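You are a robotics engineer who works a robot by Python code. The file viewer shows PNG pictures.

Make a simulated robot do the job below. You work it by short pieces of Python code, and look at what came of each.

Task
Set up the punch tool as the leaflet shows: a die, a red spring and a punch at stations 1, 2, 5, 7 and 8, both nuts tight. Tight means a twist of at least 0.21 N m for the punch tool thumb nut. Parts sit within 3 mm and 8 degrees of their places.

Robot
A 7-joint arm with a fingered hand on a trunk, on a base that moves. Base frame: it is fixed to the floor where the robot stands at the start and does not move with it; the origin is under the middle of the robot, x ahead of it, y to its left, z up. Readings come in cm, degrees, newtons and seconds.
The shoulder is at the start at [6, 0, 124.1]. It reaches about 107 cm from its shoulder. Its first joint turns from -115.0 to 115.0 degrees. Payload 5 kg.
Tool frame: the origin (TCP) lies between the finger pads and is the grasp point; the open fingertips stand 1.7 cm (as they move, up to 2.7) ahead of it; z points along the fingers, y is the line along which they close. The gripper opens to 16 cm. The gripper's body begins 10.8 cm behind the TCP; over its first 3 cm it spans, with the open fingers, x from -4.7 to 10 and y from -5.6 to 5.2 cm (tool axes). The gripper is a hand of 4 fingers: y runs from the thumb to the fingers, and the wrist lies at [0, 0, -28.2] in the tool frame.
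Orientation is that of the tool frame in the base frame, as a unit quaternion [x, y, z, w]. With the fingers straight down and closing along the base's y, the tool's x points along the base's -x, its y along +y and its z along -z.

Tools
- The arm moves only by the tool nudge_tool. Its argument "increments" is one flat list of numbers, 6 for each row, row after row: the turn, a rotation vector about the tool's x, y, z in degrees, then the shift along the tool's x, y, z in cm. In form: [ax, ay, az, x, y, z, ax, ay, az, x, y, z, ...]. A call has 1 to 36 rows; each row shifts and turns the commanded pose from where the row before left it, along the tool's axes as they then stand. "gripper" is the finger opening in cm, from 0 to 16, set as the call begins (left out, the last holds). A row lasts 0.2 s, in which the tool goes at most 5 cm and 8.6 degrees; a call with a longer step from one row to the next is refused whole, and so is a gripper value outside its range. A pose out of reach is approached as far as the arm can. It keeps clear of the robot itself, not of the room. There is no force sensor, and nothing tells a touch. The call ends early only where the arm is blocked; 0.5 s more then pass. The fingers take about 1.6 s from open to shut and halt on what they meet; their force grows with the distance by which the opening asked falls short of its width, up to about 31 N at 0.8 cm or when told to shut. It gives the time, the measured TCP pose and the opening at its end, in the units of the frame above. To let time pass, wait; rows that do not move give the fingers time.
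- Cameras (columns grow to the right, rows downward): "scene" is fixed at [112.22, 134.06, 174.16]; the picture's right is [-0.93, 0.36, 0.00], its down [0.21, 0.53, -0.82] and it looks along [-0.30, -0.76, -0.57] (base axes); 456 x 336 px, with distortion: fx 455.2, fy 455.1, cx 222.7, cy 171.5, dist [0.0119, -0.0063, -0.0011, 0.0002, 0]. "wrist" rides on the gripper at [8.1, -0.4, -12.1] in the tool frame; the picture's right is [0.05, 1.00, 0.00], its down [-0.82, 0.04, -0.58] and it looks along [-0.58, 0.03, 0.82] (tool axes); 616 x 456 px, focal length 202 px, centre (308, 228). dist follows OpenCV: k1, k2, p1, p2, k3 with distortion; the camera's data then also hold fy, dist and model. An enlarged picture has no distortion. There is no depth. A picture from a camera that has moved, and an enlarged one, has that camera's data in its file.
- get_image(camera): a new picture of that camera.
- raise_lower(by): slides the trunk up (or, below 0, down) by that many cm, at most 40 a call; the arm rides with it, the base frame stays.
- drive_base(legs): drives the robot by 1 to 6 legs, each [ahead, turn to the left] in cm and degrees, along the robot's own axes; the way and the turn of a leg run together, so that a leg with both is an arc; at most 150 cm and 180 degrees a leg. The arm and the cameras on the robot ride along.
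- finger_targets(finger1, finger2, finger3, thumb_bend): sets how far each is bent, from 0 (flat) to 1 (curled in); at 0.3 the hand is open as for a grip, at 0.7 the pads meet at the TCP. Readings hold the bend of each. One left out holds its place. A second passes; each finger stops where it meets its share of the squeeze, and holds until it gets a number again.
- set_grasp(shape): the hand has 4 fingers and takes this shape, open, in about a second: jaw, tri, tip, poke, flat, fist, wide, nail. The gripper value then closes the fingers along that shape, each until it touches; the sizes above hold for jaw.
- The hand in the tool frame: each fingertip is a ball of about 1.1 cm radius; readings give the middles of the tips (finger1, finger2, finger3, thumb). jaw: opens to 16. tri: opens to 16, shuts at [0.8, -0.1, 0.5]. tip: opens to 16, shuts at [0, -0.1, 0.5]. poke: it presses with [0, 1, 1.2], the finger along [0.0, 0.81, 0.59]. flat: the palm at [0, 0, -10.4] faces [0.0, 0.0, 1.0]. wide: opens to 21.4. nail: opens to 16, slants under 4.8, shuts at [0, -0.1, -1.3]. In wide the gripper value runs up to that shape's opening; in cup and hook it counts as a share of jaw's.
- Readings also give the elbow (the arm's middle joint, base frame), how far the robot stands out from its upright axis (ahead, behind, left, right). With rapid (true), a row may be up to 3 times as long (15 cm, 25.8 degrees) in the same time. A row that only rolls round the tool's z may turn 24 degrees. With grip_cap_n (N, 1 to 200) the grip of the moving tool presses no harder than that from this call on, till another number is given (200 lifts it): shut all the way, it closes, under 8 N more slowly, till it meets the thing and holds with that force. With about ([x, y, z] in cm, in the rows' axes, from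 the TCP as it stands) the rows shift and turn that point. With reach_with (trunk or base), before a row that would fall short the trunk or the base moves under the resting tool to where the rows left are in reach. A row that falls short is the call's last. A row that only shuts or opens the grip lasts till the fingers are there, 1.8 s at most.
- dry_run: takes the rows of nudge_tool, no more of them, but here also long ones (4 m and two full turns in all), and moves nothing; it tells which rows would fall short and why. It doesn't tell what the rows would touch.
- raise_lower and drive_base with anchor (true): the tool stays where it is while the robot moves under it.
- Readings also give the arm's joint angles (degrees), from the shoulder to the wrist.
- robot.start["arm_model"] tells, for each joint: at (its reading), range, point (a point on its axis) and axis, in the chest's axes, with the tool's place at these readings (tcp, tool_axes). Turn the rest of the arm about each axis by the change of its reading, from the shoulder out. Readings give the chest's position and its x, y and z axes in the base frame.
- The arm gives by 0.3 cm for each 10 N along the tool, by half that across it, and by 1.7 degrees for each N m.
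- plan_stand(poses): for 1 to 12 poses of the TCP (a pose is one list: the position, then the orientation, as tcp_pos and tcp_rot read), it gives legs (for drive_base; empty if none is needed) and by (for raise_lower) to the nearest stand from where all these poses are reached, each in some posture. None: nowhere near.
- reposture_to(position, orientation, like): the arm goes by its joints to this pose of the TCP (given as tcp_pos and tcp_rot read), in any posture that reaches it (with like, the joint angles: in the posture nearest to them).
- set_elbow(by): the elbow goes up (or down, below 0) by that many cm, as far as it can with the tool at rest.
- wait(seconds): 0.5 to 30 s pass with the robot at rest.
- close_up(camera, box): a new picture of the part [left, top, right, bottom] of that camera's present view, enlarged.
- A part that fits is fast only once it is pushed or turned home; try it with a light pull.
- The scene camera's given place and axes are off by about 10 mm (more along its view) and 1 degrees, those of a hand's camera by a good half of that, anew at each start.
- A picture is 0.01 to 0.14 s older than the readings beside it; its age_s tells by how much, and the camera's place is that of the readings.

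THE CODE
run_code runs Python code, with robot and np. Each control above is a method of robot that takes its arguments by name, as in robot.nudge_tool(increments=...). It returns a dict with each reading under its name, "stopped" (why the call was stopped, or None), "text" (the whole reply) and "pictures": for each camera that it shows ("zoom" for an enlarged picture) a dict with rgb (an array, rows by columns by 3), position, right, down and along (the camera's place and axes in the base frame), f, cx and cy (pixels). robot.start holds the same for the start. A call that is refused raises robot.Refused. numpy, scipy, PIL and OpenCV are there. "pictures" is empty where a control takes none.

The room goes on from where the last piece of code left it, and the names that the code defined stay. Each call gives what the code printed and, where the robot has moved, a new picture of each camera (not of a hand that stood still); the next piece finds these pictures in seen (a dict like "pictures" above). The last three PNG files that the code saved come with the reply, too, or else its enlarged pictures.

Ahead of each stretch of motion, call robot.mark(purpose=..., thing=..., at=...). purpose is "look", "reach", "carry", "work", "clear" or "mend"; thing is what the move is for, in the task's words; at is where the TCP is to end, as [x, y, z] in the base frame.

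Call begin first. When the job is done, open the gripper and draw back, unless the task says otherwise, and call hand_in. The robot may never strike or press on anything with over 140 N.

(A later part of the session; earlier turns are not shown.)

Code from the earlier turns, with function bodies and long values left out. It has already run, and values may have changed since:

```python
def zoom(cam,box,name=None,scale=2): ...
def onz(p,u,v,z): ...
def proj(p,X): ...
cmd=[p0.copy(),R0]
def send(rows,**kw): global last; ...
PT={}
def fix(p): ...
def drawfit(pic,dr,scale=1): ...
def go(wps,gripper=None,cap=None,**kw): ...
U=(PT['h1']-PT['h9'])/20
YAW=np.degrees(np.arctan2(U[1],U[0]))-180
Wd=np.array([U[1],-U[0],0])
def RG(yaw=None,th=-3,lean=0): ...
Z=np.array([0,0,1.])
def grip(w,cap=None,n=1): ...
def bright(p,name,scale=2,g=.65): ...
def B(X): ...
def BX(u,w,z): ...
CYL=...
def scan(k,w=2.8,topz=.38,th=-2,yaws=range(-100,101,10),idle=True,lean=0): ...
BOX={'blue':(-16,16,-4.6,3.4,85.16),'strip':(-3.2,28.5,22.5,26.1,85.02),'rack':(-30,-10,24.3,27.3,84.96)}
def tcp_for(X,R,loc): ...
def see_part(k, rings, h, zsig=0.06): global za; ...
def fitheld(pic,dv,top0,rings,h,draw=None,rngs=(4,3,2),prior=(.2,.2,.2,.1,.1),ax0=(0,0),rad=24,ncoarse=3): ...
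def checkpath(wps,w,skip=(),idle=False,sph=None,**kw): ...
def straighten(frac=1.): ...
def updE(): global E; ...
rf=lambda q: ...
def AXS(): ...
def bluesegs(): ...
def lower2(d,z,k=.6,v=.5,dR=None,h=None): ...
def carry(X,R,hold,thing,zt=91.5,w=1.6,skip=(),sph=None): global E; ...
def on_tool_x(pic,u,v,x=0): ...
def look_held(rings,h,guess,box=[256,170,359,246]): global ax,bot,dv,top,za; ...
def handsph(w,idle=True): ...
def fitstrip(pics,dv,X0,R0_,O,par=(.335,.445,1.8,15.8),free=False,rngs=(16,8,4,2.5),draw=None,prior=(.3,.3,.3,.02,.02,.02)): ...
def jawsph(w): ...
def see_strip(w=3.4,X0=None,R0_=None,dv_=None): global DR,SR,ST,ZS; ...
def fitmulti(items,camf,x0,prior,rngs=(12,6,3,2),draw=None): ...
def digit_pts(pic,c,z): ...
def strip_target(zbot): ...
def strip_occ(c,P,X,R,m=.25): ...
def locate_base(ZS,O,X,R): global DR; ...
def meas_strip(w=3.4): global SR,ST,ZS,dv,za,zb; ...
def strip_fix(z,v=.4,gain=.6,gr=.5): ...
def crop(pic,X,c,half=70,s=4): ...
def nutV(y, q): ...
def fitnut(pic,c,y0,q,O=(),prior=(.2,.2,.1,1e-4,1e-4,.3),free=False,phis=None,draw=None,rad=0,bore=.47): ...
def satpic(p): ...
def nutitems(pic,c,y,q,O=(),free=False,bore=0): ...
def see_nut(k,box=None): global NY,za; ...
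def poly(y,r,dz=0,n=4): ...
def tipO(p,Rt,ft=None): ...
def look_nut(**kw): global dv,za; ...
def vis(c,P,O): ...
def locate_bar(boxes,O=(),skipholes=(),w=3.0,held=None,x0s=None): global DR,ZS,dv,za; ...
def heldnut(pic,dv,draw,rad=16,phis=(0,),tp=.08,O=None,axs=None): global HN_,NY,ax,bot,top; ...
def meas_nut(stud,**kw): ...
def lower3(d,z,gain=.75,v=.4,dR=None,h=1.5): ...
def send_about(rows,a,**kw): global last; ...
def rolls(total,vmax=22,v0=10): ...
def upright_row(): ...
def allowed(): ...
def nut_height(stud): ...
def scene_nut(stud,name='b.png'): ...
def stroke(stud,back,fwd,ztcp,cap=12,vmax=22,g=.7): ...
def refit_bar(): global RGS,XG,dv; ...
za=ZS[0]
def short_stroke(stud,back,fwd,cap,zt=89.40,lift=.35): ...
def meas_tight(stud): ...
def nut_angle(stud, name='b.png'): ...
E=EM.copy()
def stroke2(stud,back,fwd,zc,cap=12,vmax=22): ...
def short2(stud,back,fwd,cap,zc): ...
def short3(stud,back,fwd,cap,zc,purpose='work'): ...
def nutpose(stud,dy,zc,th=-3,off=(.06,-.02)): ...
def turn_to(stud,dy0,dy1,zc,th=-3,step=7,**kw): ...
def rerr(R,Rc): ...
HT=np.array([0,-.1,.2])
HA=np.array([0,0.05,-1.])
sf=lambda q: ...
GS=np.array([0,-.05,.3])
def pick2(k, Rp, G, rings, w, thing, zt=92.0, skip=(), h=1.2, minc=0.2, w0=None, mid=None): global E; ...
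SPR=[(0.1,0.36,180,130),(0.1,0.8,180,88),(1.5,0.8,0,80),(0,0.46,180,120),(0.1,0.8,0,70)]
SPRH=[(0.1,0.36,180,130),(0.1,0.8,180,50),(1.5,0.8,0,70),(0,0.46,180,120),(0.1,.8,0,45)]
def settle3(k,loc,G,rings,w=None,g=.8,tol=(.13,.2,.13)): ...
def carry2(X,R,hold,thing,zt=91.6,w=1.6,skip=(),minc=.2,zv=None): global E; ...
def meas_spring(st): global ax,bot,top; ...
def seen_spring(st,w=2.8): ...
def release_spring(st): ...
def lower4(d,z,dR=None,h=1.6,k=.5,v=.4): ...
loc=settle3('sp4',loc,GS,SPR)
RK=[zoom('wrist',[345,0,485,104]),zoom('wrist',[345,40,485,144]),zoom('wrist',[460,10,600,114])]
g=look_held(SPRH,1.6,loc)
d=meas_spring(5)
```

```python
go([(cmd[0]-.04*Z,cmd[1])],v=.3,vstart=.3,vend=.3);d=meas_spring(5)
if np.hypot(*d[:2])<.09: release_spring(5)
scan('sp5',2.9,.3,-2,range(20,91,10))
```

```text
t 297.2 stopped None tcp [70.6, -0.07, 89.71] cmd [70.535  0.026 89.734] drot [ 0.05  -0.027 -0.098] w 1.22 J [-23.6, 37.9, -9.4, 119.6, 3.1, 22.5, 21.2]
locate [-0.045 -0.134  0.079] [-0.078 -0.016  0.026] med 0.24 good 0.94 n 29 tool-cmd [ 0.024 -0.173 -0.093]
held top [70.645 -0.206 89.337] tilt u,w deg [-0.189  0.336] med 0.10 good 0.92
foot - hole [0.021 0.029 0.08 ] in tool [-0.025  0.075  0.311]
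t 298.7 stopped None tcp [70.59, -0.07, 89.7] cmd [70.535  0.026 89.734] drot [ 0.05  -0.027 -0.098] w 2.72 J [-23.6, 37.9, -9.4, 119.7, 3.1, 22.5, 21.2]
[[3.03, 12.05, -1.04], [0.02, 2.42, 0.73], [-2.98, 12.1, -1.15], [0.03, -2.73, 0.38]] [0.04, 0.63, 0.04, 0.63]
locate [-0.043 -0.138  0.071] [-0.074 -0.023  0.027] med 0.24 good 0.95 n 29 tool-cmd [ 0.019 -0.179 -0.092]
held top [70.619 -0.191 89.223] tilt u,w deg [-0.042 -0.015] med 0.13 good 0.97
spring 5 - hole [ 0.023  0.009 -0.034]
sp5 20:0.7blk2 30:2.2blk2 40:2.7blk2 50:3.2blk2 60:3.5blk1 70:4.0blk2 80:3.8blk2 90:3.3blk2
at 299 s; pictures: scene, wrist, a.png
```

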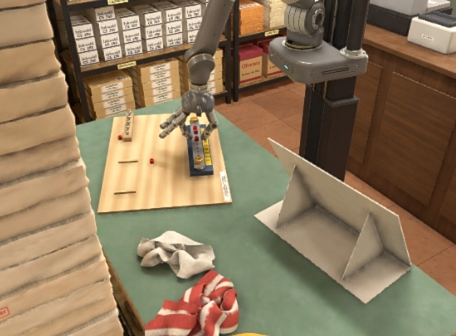

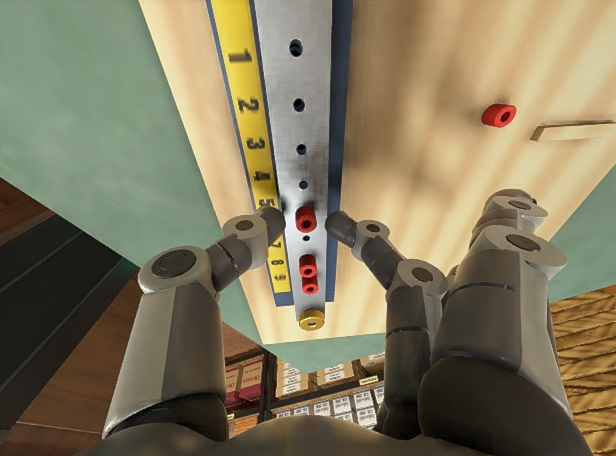

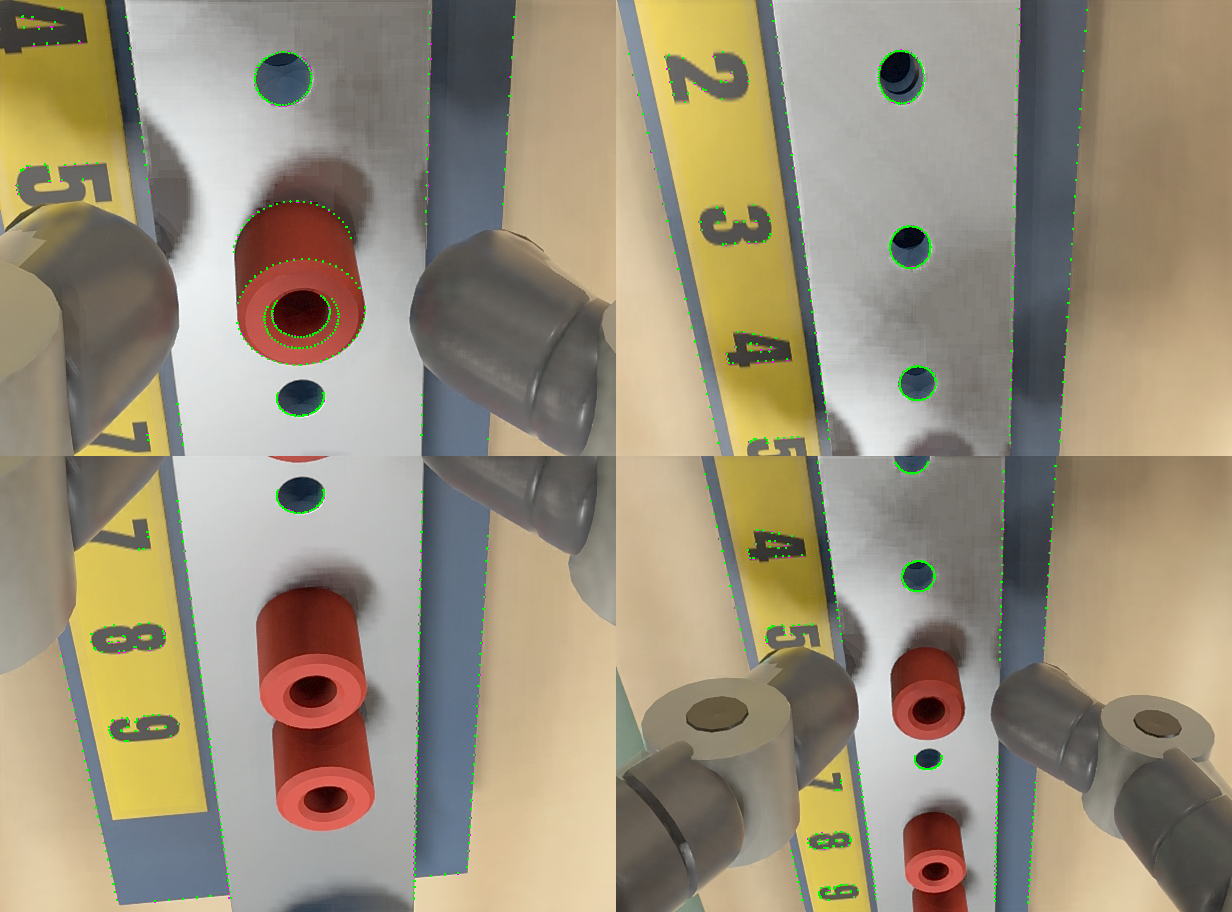

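```python
loc=pick2('sp5',RG(YAW+35,-2),GS,SPR,2.9,'red spring',zt=92.5)
loc=settle3('sp5',loc,GS,SPR)
```

```text
path clearance (0.7, 'on5', 0) every row is in reach
t 300.9 stopped None tcp [88.07, 0.88, 86.11] cmd [87.958  1.146 86.192] drot [0.16  0.168 0.069] w 2.73 J [-9.5, 58.2, 2.3, 80.5, -14.3, 46.0, -20.8]
["joints allow a turn about the tool's z of: [250.0, -170.0]"]
sp5 seen-known [ 0.035 -0.046  0.053] in tool [ 0.188 -0.043  1.57 ] med 0.10 good 0.88 tool-cmd [ 0.016 -0.227 -0.008]
t 301.7 stopped None tcp [87.98, 1.2, 84.97] cmd [87.953  1.304 84.922] drot [0.095 0.074 0.067] w 2.72 J [-9.9, 59.6, 2.2, 79.9, -14.1, 45.1, -20.1]
sp5 seen-known [-0.09   0.065  0.054] in tool [-0.134 -0.098  0.37 ] med 0.09 good 0.91 tool-cmd [ 0.073 -0.2    0.065]
at 302 s; pictures: scene, wrist, a.png
```

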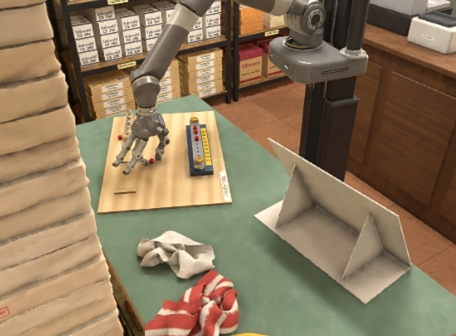

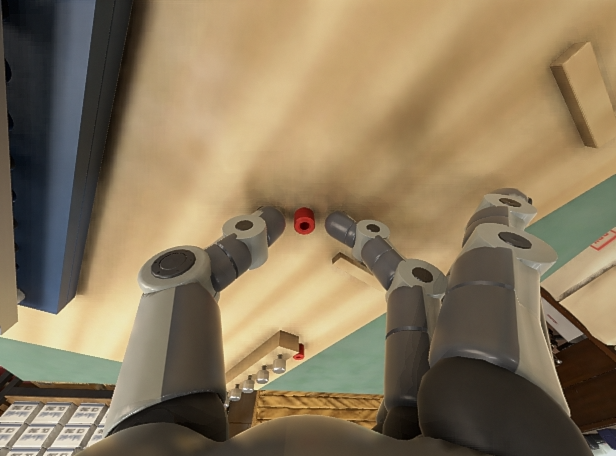

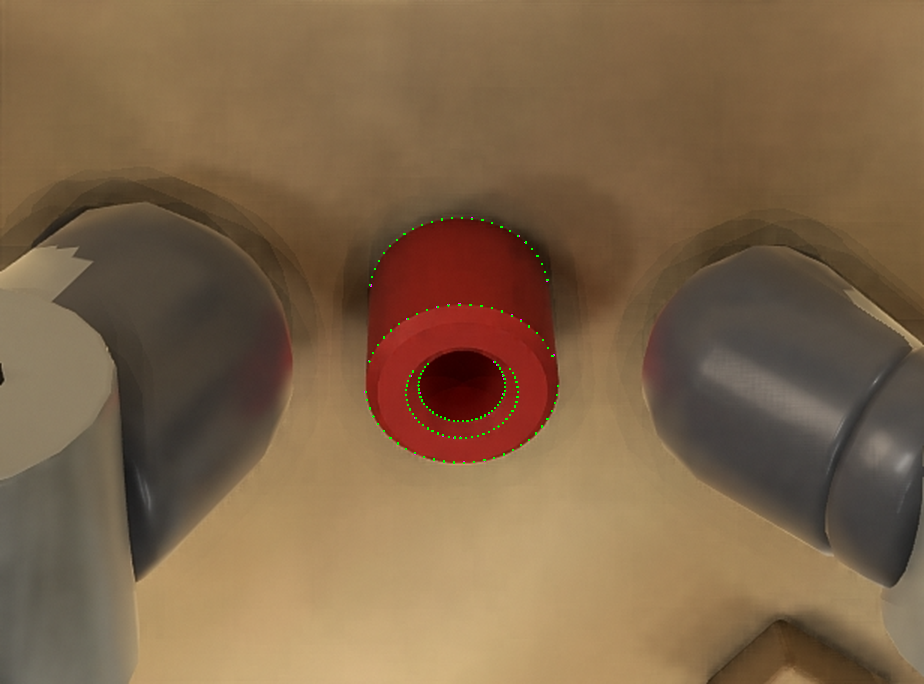

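```python
send([[0,0,0,-.09,0,.06]]);loc=see_part('sp5',SPR,0);assert abs(loc[0])<.15
grip(0,6);g=look_held(SPRH,1.6,loc);assert abs(g[2]-.3)<.25 and abs(g[0])<.2
CYL.pop('sp5')
carry2(PT['g2']+.6*Z,RG(YAW+8,-2.5),HT-1.6*HA,'red spring',zt=92);d=meas_spring(2)
```

```text
t 302.0 stopped None tcp [87.97, 1.2, 84.97] cmd [87.986  1.22  84.862] drot [0.095 0.074 0.067] w 2.72 J [-9.9, 59.6, 2.2, 79.9, -14.1, 45.1, -20.1]
sp5 seen-known [-0.088  0.067  0.054] in tool [-0.139 -0.091  0.363] med 0.10 good 0.89 tool-cmd [ 0.034 -0.112  0.117]
t 303.3 stopped None tcp [87.89, 1.16, 84.91] cmd [87.986  1.22  84.862] drot [0.348 0.034 0.226] w 1.07 J [-9.9, 59.6, 2.2, 79.8, -14.2, 45.5, -20.2]
[[3.03, 11.52, -0.69], [0.04, 1.34, 0.62], [-3.05, 11.63, -0.82], [-0.03, -2.12, 0.32]] [0.08, 0.69, 0.07, 0.66]
held top [87.679  0.752 84.674] tilt u,w deg [-5.955 -4.072] med 0.10 good 0.91
in tool [-0.24  -0.346  0.256]
Traceback (most recent call last):
  File "code151", line 2, in <module>
    grip(0,6);g=look_held(SPRH,1.6,loc);assert abs(g[2]-.3)<.25 and abs(g[0])<.2
                                               ^^^^^^^^^^^^^^^^^^^^^^^^^^^^^^^^^
AssertionError
at 303 s; pictures: scene, wrist, a.png
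```

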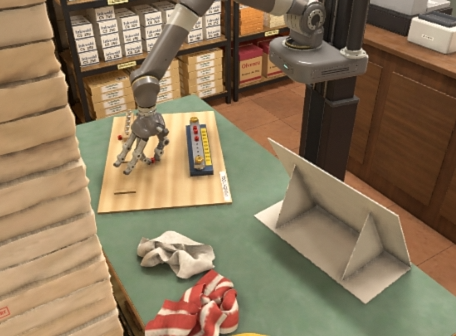

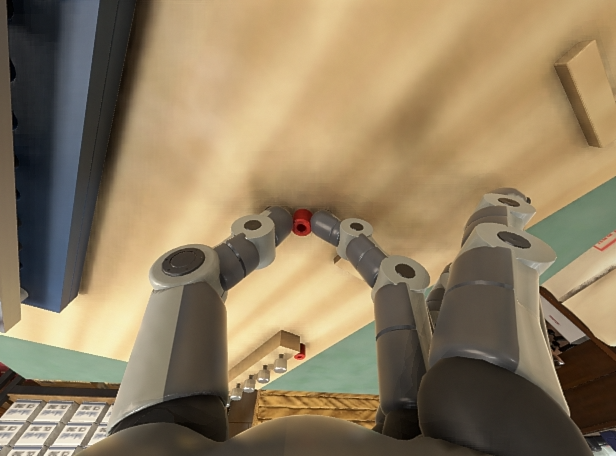

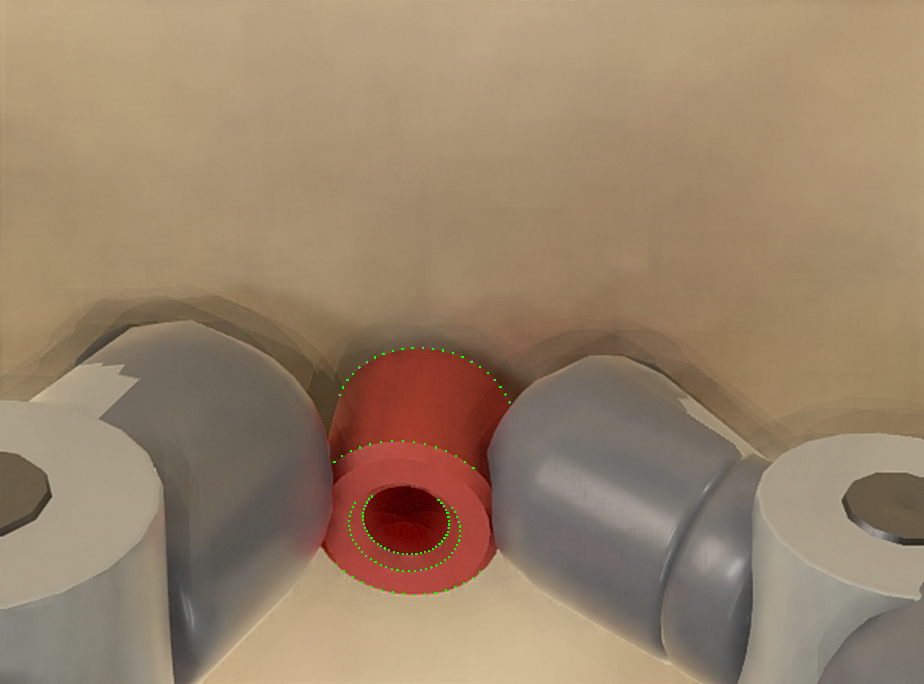

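```python
CYL.pop('sp5')
carry2(PT['g2']+.7*Z,RG(YAW+8,0),HT-1.6*HA,'red spring',zt=92);d=meas_spring(2)
```

```text
path clearance (0.89, 'bar', 8) every row is in reach
t 305.6 stopped None tcp [72.73, 7.25, 90.11] cmd [72.748  7.254 90.334] drot [ 0.152 -0.172 -0.089] w 0.99 J [-24.7, 41.6, -4.1, 108.5, -3.8, 35.1, 13.7]
["joints allow a turn about the tool's z of: [230.0, -230.0]"]
locate [ 0.011 -0.177  0.077] [-0.017  0.022 -0.033] med 0.27 good 0.93 n 24 tool-cmd [-0.051 -0.108 -0.244]
held top [72.451  6.899 89.878] tilt u,w deg [-2.701 -1.69 ] med 0.13 good 1.00
foot - hole [-0.078 -0.022  0.625] in tool [-0.273 -0.215  0.213]
at 306 s; pictures: scene, wrist, a.png
```

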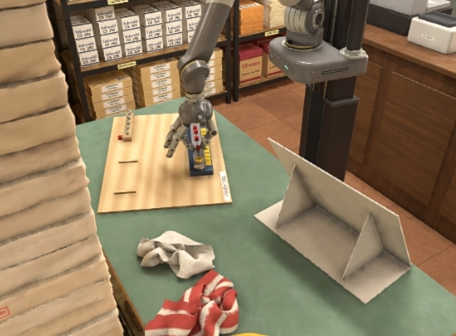

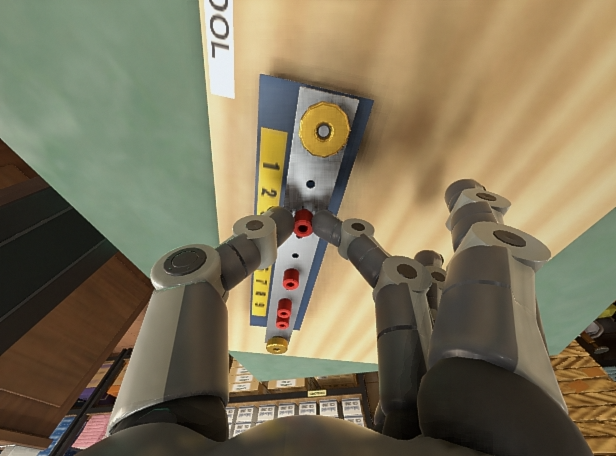

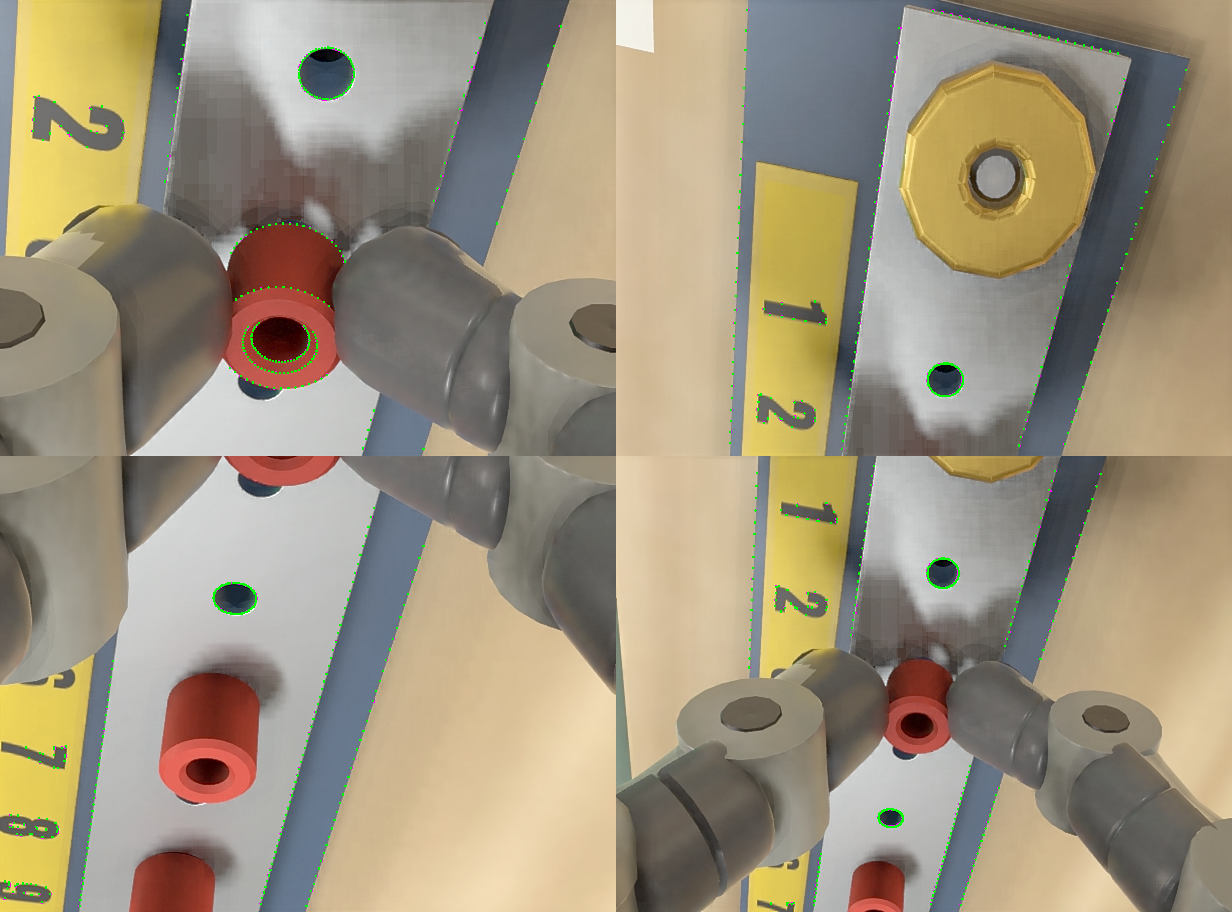

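```python
EM=np.array([.0,-.15,-.18])
lower4(d,.02,dR=straighten(.6));d=meas_spring(2)
if np.hypot(*d[:2])<.07 and d[2]<.09: release_spring(2)
```

```text
t 306.4 stopped None tcp [72.68, 7.39, 89.69] cmd [72.808  7.385 89.687] drot [-0.112 -0.148 -0.086] w 0.99 J [-25.8, 43.0, -4.9, 107.0, -4.9, 37.0, 14.2]
locate [ 0.073 -0.184 -0.032] [ 0.016  0.023 -0.004] med 0.25 good 0.90 n 27 tool-cmd [-0.083 -0.082 -0.051]
held top [72.471  7.051 89.429] tilt u,w deg [-1.398 -1.122] med 0.09 good 0.99
foot - hole [ 0.038 -0.058  0.174] in tool [-0.275 -0.219  0.219]
at 306 s; pictures: scene, wrist, a.png
```

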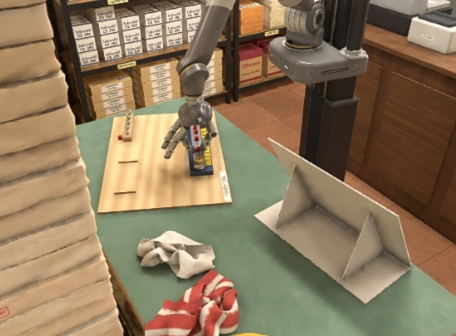

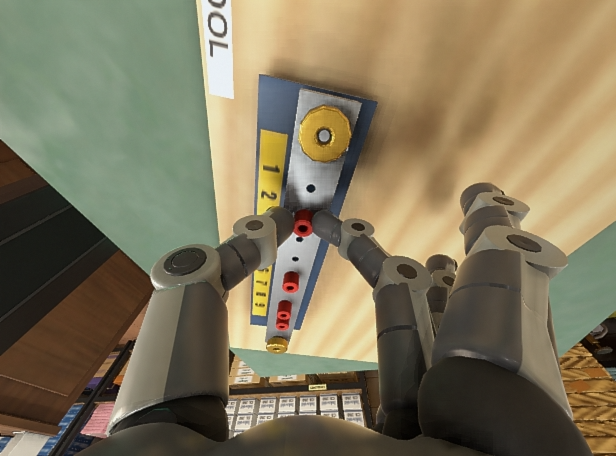

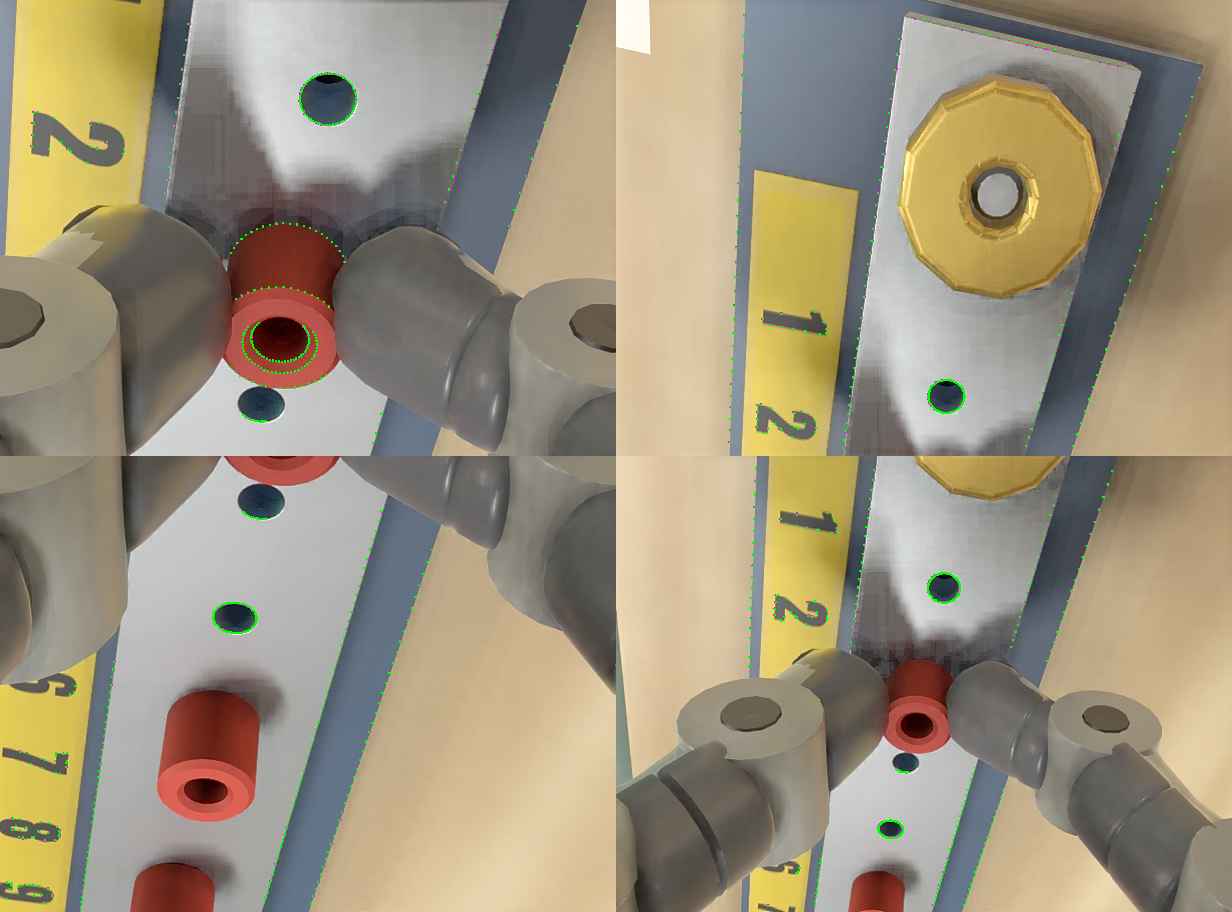

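```python
go([(cmd[0]-.14*Z+.02*Wd-.01*U,cmd[1])],v=.3,vstart=.3,vend=.3);d=meas_spring(2)
if np.hypot(*d[:2])<.09 and d[2]<.1: release_spring(2)
```

```text
t 307.0 stopped None tcp [72.76, 7.31, 89.49] cmd [72.825  7.371 89.547] drot [-0.272 -0.136  0.078] w 0.99 J [-25.7, 43.2, -4.9, 106.8, -4.8, 36.9, 14.2]
locate [ 0.103 -0.227  0.025] [ 0.026 -0.029  0.011] med 0.27 good 0.88 n 27 tool-cmd [-0.042 -0.119 -0.074]
held top [72.516  6.995 89.27 ] tilt u,w deg [-1.49  -1.374] med 0.11 good 1.00
foot - hole [-0.003  0.007  0.015] in tool [-0.282 -0.231  0.214]
t 308.5 stopped None tcp [72.73, 7.3, 89.45] cmd [72.825  7.371 89.547] drot [-0.272 -0.136  0.078] w 2.94 J [-25.7, 43.2, -4.9, 106.8, -4.8, 36.9, 14.2]
[[2.98, 12.31, -1.35], [-0.05, 2.52, 0.58], [-2.97, 12.37, -1.49], [-0.04, -2.88, 0.41]] [0.03, 0.63, 0.02, 0.62]
locate [ 0.136 -0.14   0.028] [ 0.091 -0.044  0.008] med 0.25 good 0.93 n 27 tool-cmd [-0.017 -0.13  -0.118]
held top [72.62   7.01  89.242] tilt u,w deg [-0.061 -0.032] med 0.12 good 0.98
spring 2 - hole [-0.003  0.066 -0.014]
at 309 s; pictures: scene, wrist, a.png
```

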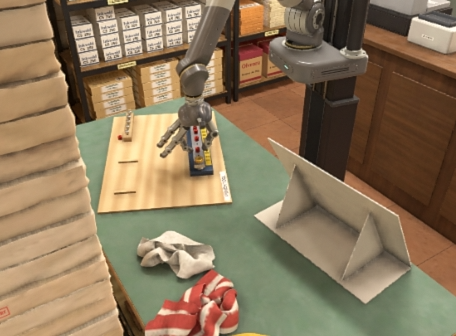

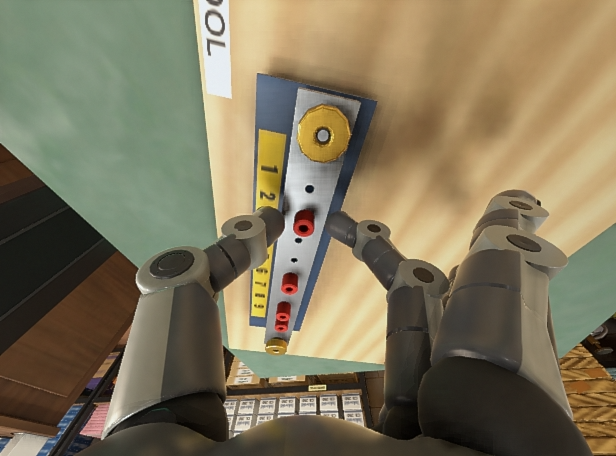

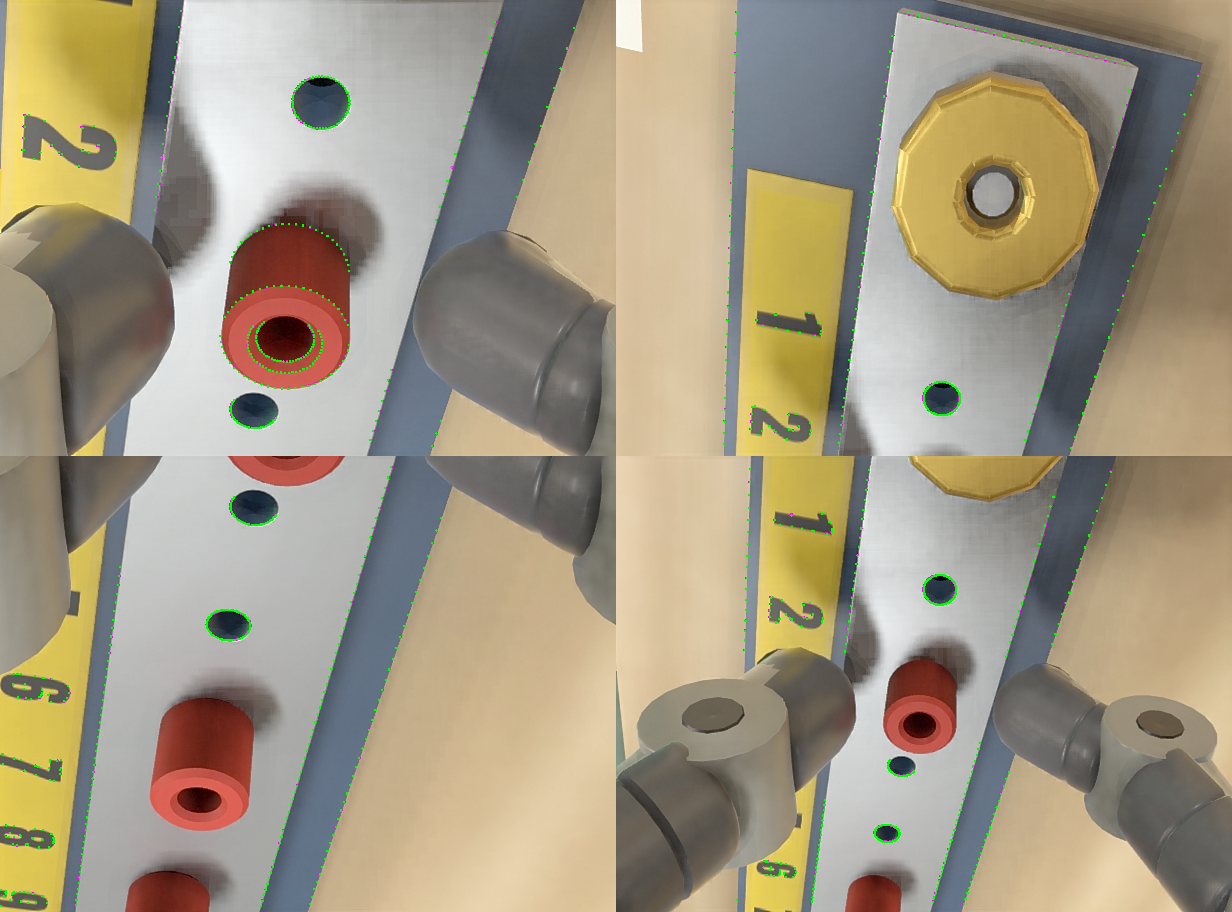

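```python
c=fix(RK[0]);X=PT['sp3'].copy()
rings=[(0.1,0.36,-90,60),(0,.46,-90,60),(0,.7,-90,60),(.1,.8,-90,60)]
for px,zz in [((80,293),84.96),((340,208),84.96),((615,118),84.96),((93,455),84.96),((40,303),82.96)]:
    print(px,B(onz(c,*px,zz)))
dr={};t,a,b=fitheld(RK[0],np.zeros(6),X,[(0,.46,0,178),(0,.7,0,178),(.1,.8,0,178)],1.6,draw=dr,rngs=(6,4,3,2),prior=(.3,.3,.02,.002,.002),rad=40);print(B(t),B(X))
bright(drawfit(RK[0],dr[id(RK[0])]),'a.png',1.5,.8)
```

```text
(80, 293) [-10.139  27.476  84.96 ]
(340, 208) [-12.774  27.469  84.96 ]
(615, 118) [-15.368  27.464  84.96 ]
(93, 455) [-10.13   25.973  84.96 ]
(40, 303) [-10.156  27.478  82.96 ]
held top [ 95.434 -19.6    84.493] tilt u,w deg [0.014 0.001] med 0.12 good 0.60
[-12.262  28.977  84.493] [-12.332  28.853  84.56 ]
at 309 s; pictures: a.png
```

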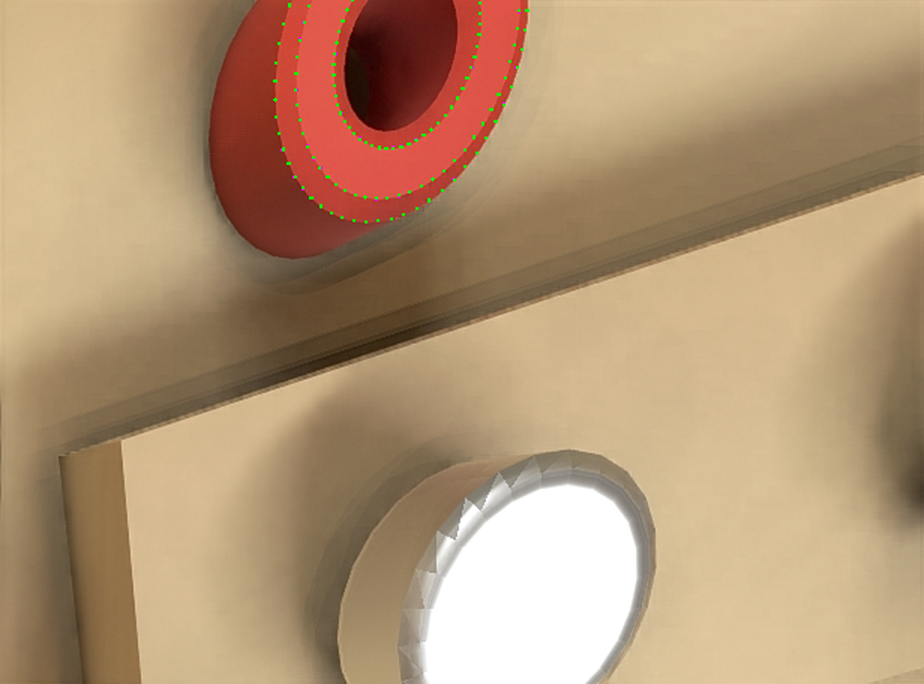

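```python
BOX['rack']=(-30.2,-10.15,24.35,27.37,84.96);PT['sp3']=BX(-12.3,28.87,84.56);CYL['sp3'][0]=PT['sp3'].copy()
scan('sp3',2.6,.3,-2,range(88,101,2));EM=np.array([.03,-.12,-.1])
loc=pick2('sp3',RG(YAW+94,-1.5),GS+[.08,0,0],SPR,2.7,'red spring',zt=92.8,h=1.7)
```

```text
sp3 88:0.0rack 90:0.1rack 92:0.2rack 94:0.3rack 96:0.2rack 98:0.1rack 100:0.0rack
path clearance (0.46, 'on2', 0) every row is in reach
t 312.1 stopped None tcp [95.26, -19.44, 86.56] cmd [ 95.377 -19.463  86.661] drot [-0.109  0.04  -0.075] w 2.74 J [13.7, 69.6, 14.7, 57.1, -32.6, 64.3, -97.4]
["joints allow a turn about the tool's z of: [310.0, -80.0]"]
sp3 seen-known [ 0.08  -0.091  0.1  ] in tool [-0.022  0.011  1.98 ] med 0.10 good 0.90 tool-cmd [-0.16  -0.103 -0.023]
at 312 s; pictures: scene, wrist, a.png
```

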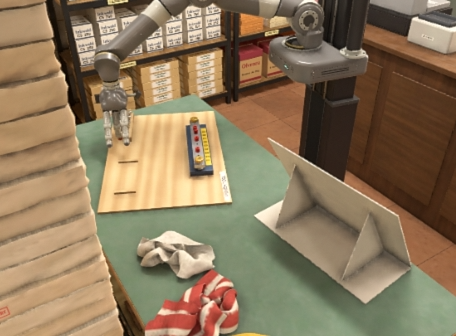

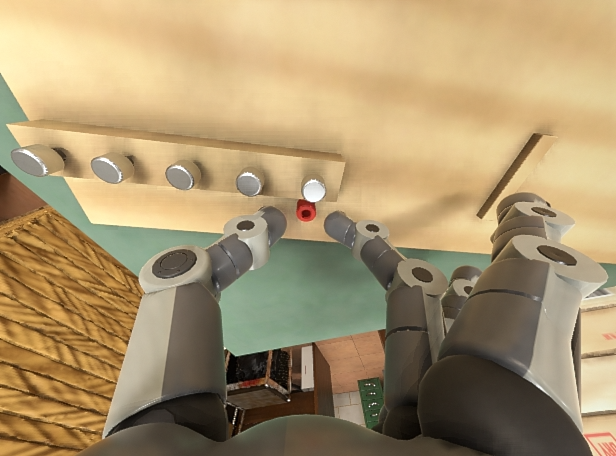

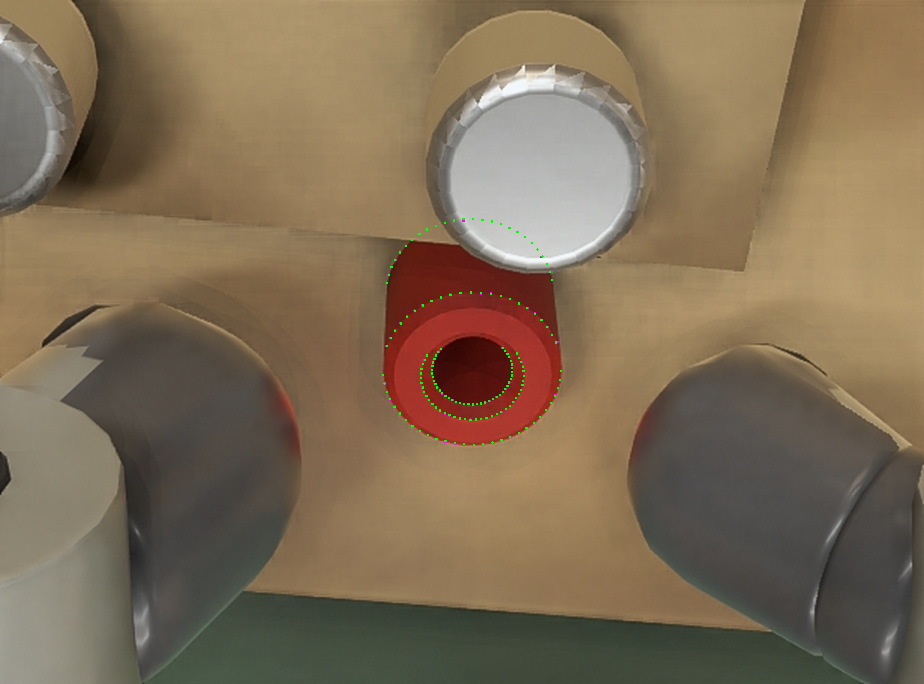

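```python
SPT=[(0.1,0.36,180,130),(0.1,0.8,180,88),(0.1,0.8,0,70),(0,0.46,180,120),(0,.7,0,80)]
loc=see_part('sp3',SPT,0)
w0=robot.get_image(camera='wrist')['pictures']['wrist'];PZ={}
for k in ['p1','p2','p3','p4','p5']:
    u,v=proj(fix(w0),PT[k]);u=max(u,52);PZ[k]=zoom('wrist',[u-51.5,v-42,u+51.5,v+34])
bright({'rgb':np.vstack([np.hstack([PZ['p5']['rgb'],PZ['p4']['rgb']]),np.hstack([PZ['p2']['rgb'],PZ['p1']['rgb']])])},'b.png',1,.9)
loc=settle3('sp3',loc,np.array([.03,-.05,.35]),SPT,g=.6)
```

```text
sp3 seen-known [ 0.079 -0.101  0.115] in tool [-0.012  0.011  1.964] med 0.11 good 0.99 tool-cmd [-0.16  -0.103 -0.023]
t 313.2 stopped None tcp [95.59, -19.31, 84.94] cmd [ 95.417 -19.391  85.048] drot [-0.109  0.04  -0.075] w 2.74 J [13.4, 71.6, 14.6, 55.5, -32.5, 63.7, -97.3]
sp3 seen-known [0.168 0.038 0.085] in tool [ 0.168 -0.097  0.318] med 0.10 good 0.98 tool-cmd [ 0.166 -0.012 -0.082]
at 313 s; pictures: scene, wrist, b.png, a.png
```

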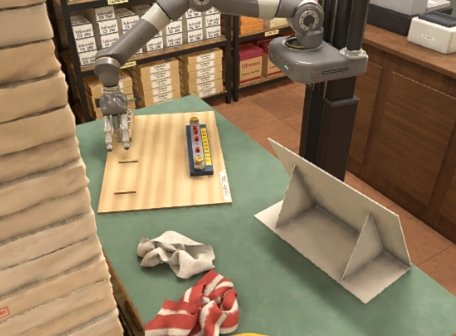

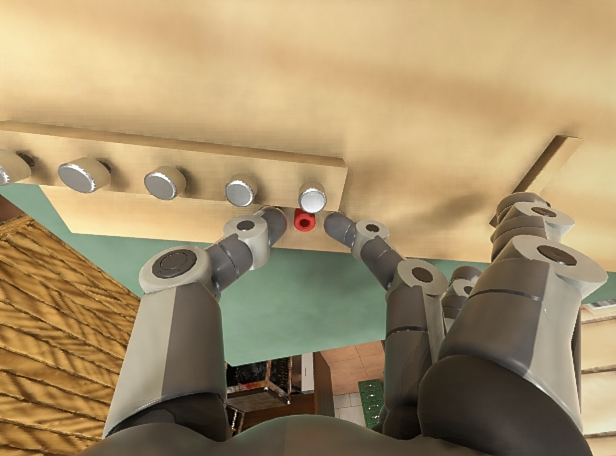

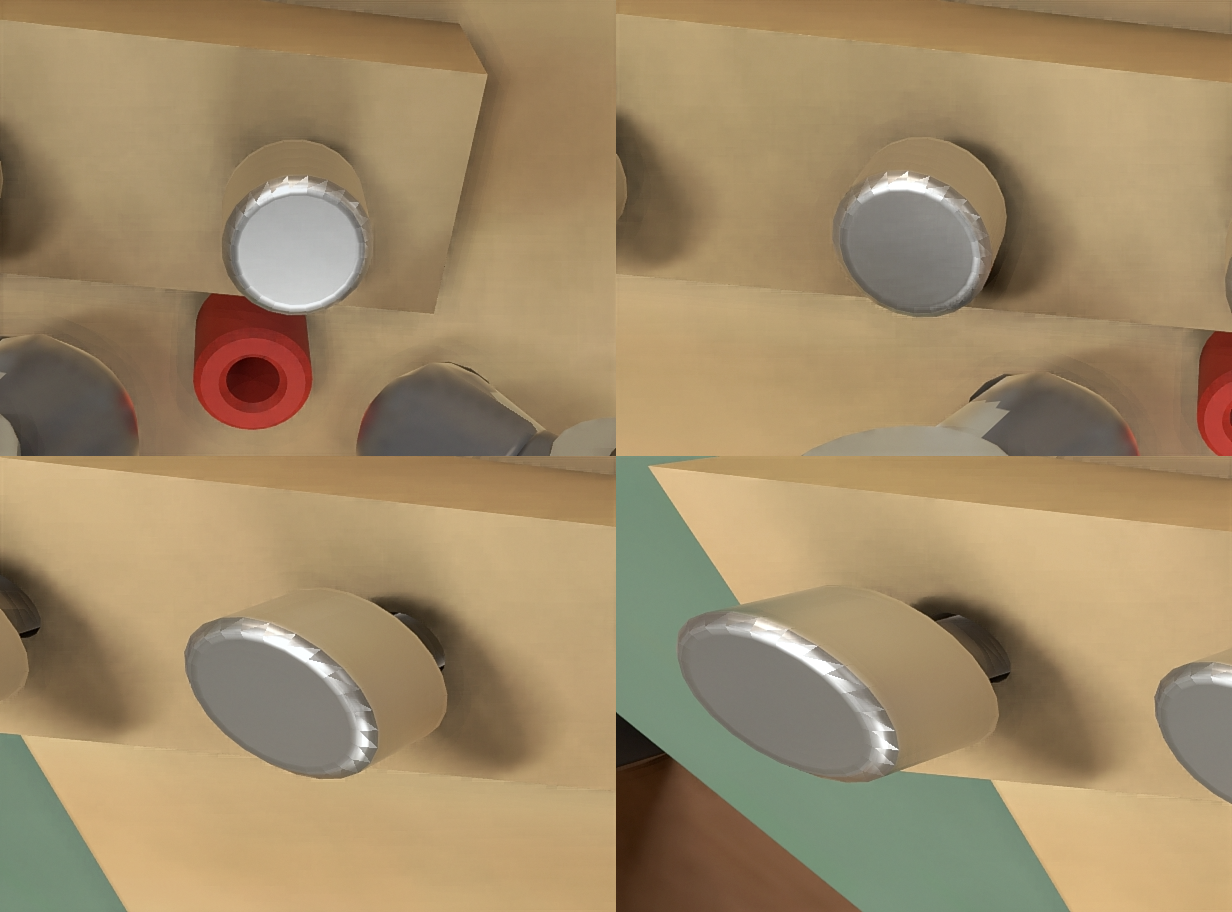

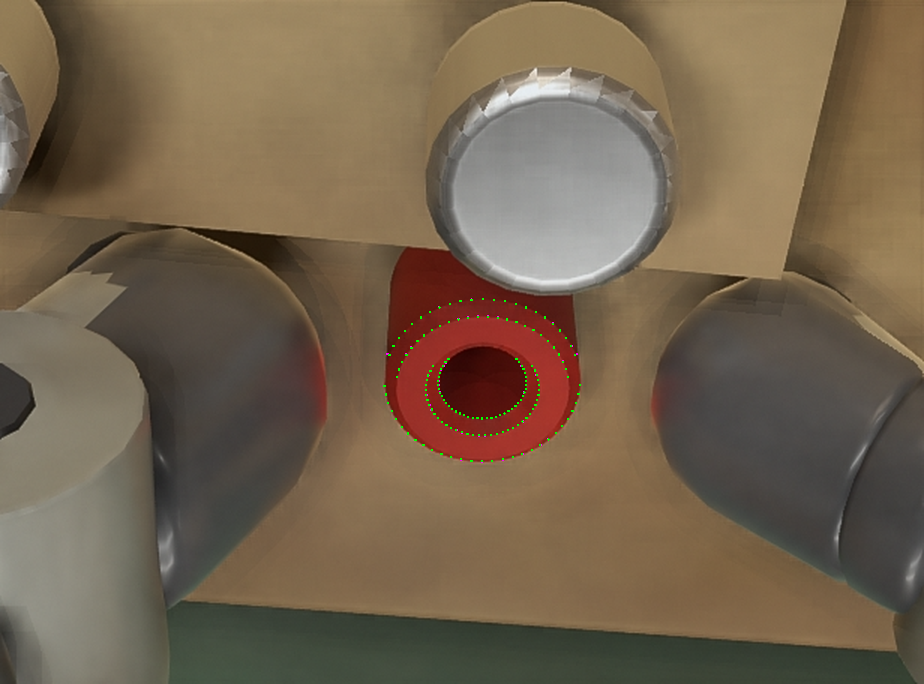

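```python
send([[0,0,0,.08,-.02,-.01]]);loc=see_part('sp3',SPT,0)
```

```text
t 313.7 stopped None tcp [95.5, -19.36, 84.98] cmd [ 95.334 -19.396  85.058] drot [-0.12  -0.074 -0.077] w 2.74 J [13.5, 71.2, 14.6, 56.1, -32.5, 63.4, -97.1]
sp3 seen-known [ 0.222 -0.061  0.112] in tool [ 0.089 -0.02   0.491] med 0.11 good 0.98 tool-cmd [0.072 0.006 0.105]
at 314 s; pictures: scene, wrist, a.png
```

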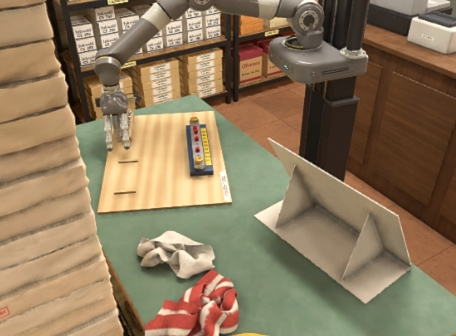

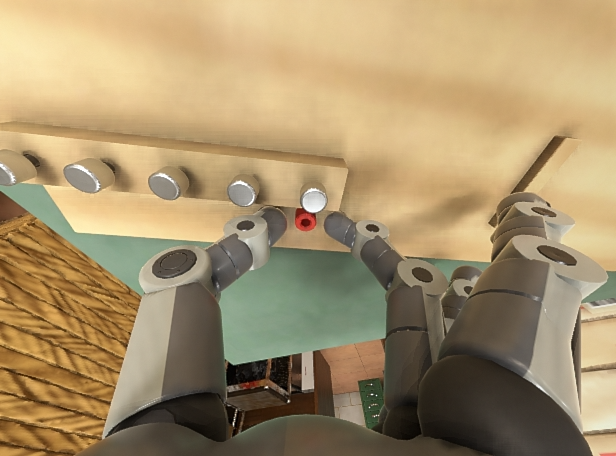

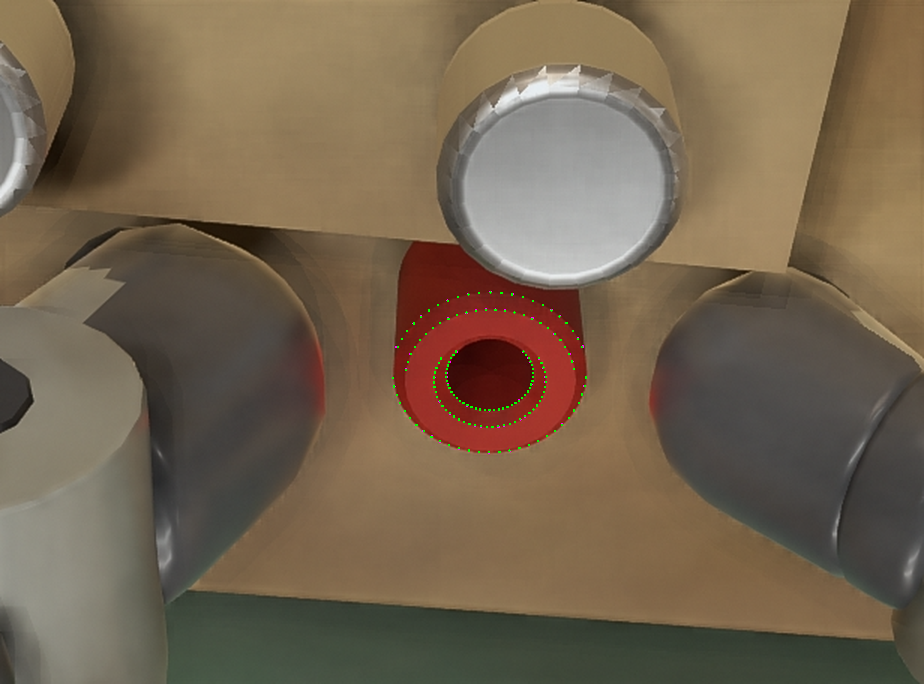

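```python
send([[0,0,0,.02,0,.11]]);loc=see_part('sp3',SPT,0)
SPTH=[(0.1,0.36,180,130),(0.1,0.8,180,50),(0.1,0.8,0,45),(0,0.46,180,120),(0,.7,0,55)]
if abs(loc[0])<.13 and loc[2]<.43: grip(0,6);g=look_held(SPTH,1.6,loc)
```

```text
t 314.1 stopped None tcp [95.42, -19.36, 84.86] cmd [ 95.315 -19.389  84.948] drot [-0.109  0.04  -0.075] w 2.74 J [13.5, 71.5, 14.6, 55.8, -32.5, 63.4, -97.1]
sp3 seen-known [0.242 0.004 0.023] in tool [ 0.092 -0.018  0.335] med 0.10 good 0.98 tool-cmd [ 0.163  0.004 -0.029]
t 315.6 stopped None tcp [95.42, -19.34, 84.84] cmd [ 95.315 -19.389  84.948] drot [0.12  0.017 0.038] w 1.26 J [13.4, 71.5, 14.6, 55.9, -32.5, 63.4, -97.1]
[[3.0, 11.4, -0.76], [0.0, 1.56, 0.62], [-2.99, 11.31, -0.6], [-0.01, -1.82, 0.37]] [0.11, 0.68, 0.12, 0.67]
held top [ 95.405 -19.385  84.635] tilt u,w deg [ 0.617 -0.38 ] med 0.08 good 1.00
in tool [ 0.068 -0.043  0.253]
at 316 s; pictures: scene, wrist, a.png
```

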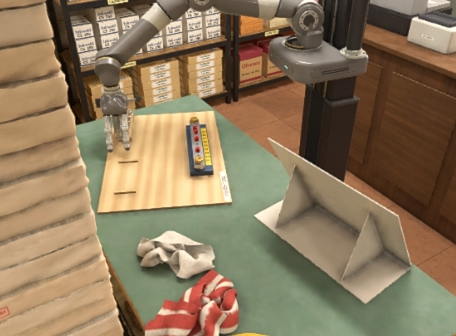

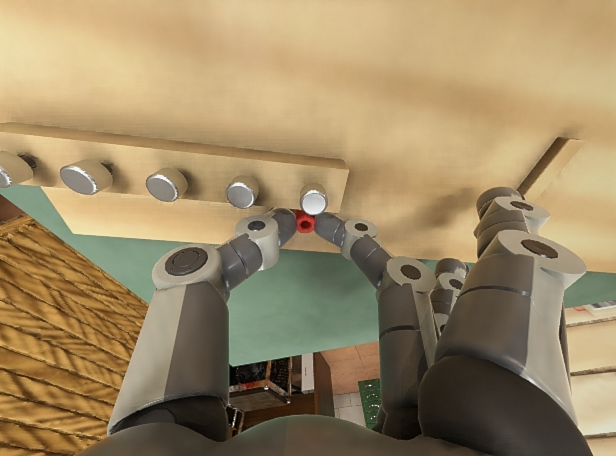

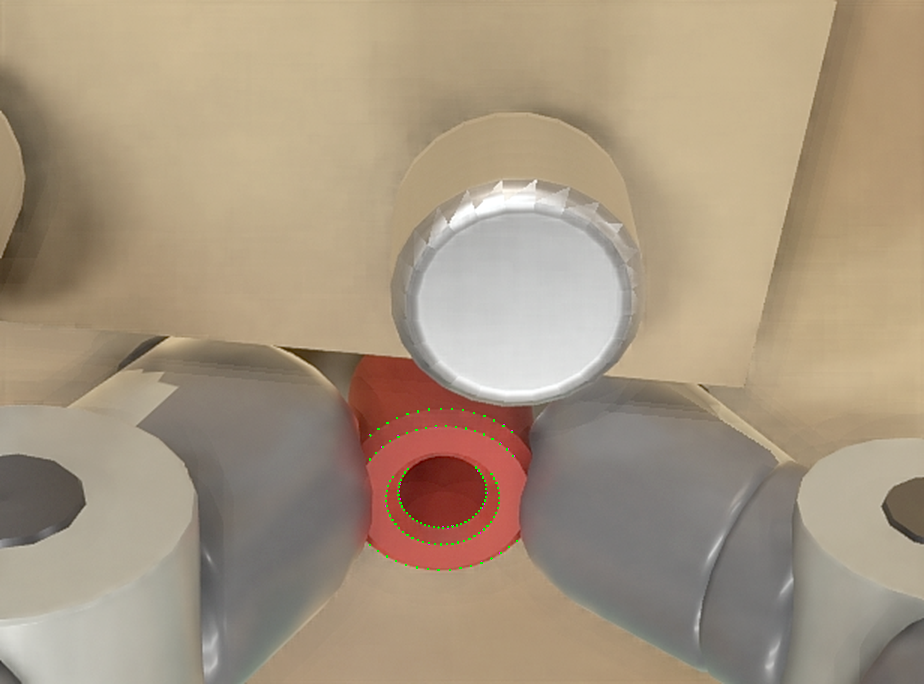

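```python
def carry2(X,R,hold,thing,zt=91.6,w=1.6,skip=(),minc=.2,off=(0,0,0),**k2):
    global E
    E=EM.copy();tgt=tcp_for(X,R,hold);up=cmd[0]+off;up[2]=zt
    wps=[(up,cmd[1]),(np.r_[tgt[:2],max(zt,tgt[2]+1.2)],R),(tgt,R)];kw=dict(vstart=.9,vend=.7,blend=2.5);kw.update(k2)
    c=checkpath(wps,w,skip=skip,idle=True,**kw);assert c[0]>minc,c
    robot.mark(purpose='carry',thing=thing,at=list(tgt));r=go(wps,**kw);assert not r['stopped'];print(allowed());return r
CYL.pop('sp3');EM=np.array([.0,-.13,-.15])
carry2(PT['g1']+.6*Z,RG(YAW+0,-2),HT-1.6*HA,'red spring',zt=92.3,off=.5*Wd,minc=.1);d=meas_spring(1)
```

```text
path clearance (0.31, 'rack', 0) every row is in reach
t 319.4 stopped None tcp [73.41, 9.35, 90.0] cmd [73.225  9.503 90.26 ] drot [ 0.029 -0.064 -0.192] w 1.25 J [-29.2, 42.3, -6.8, 107.8, -1.5, 33.3, 23.2]
["joints allow a turn about the tool's z of: [210.0, -240.0]"]
locate [ 0.016 -0.143  0.085] [-0.03   0.04  -0.016] med 0.26 good 0.94 n 25 tool-cmd [-0.008 -0.316 -0.272]
held top [73.225  9.272 89.749] tilt u,w deg [-0.083  0.562] med 0.14 good 0.99
foot - hole [-0.159  0.045  0.493] in tool [ 0.084 -0.022  0.239]
at 319 s; pictures: scene, wrist, a.png
```

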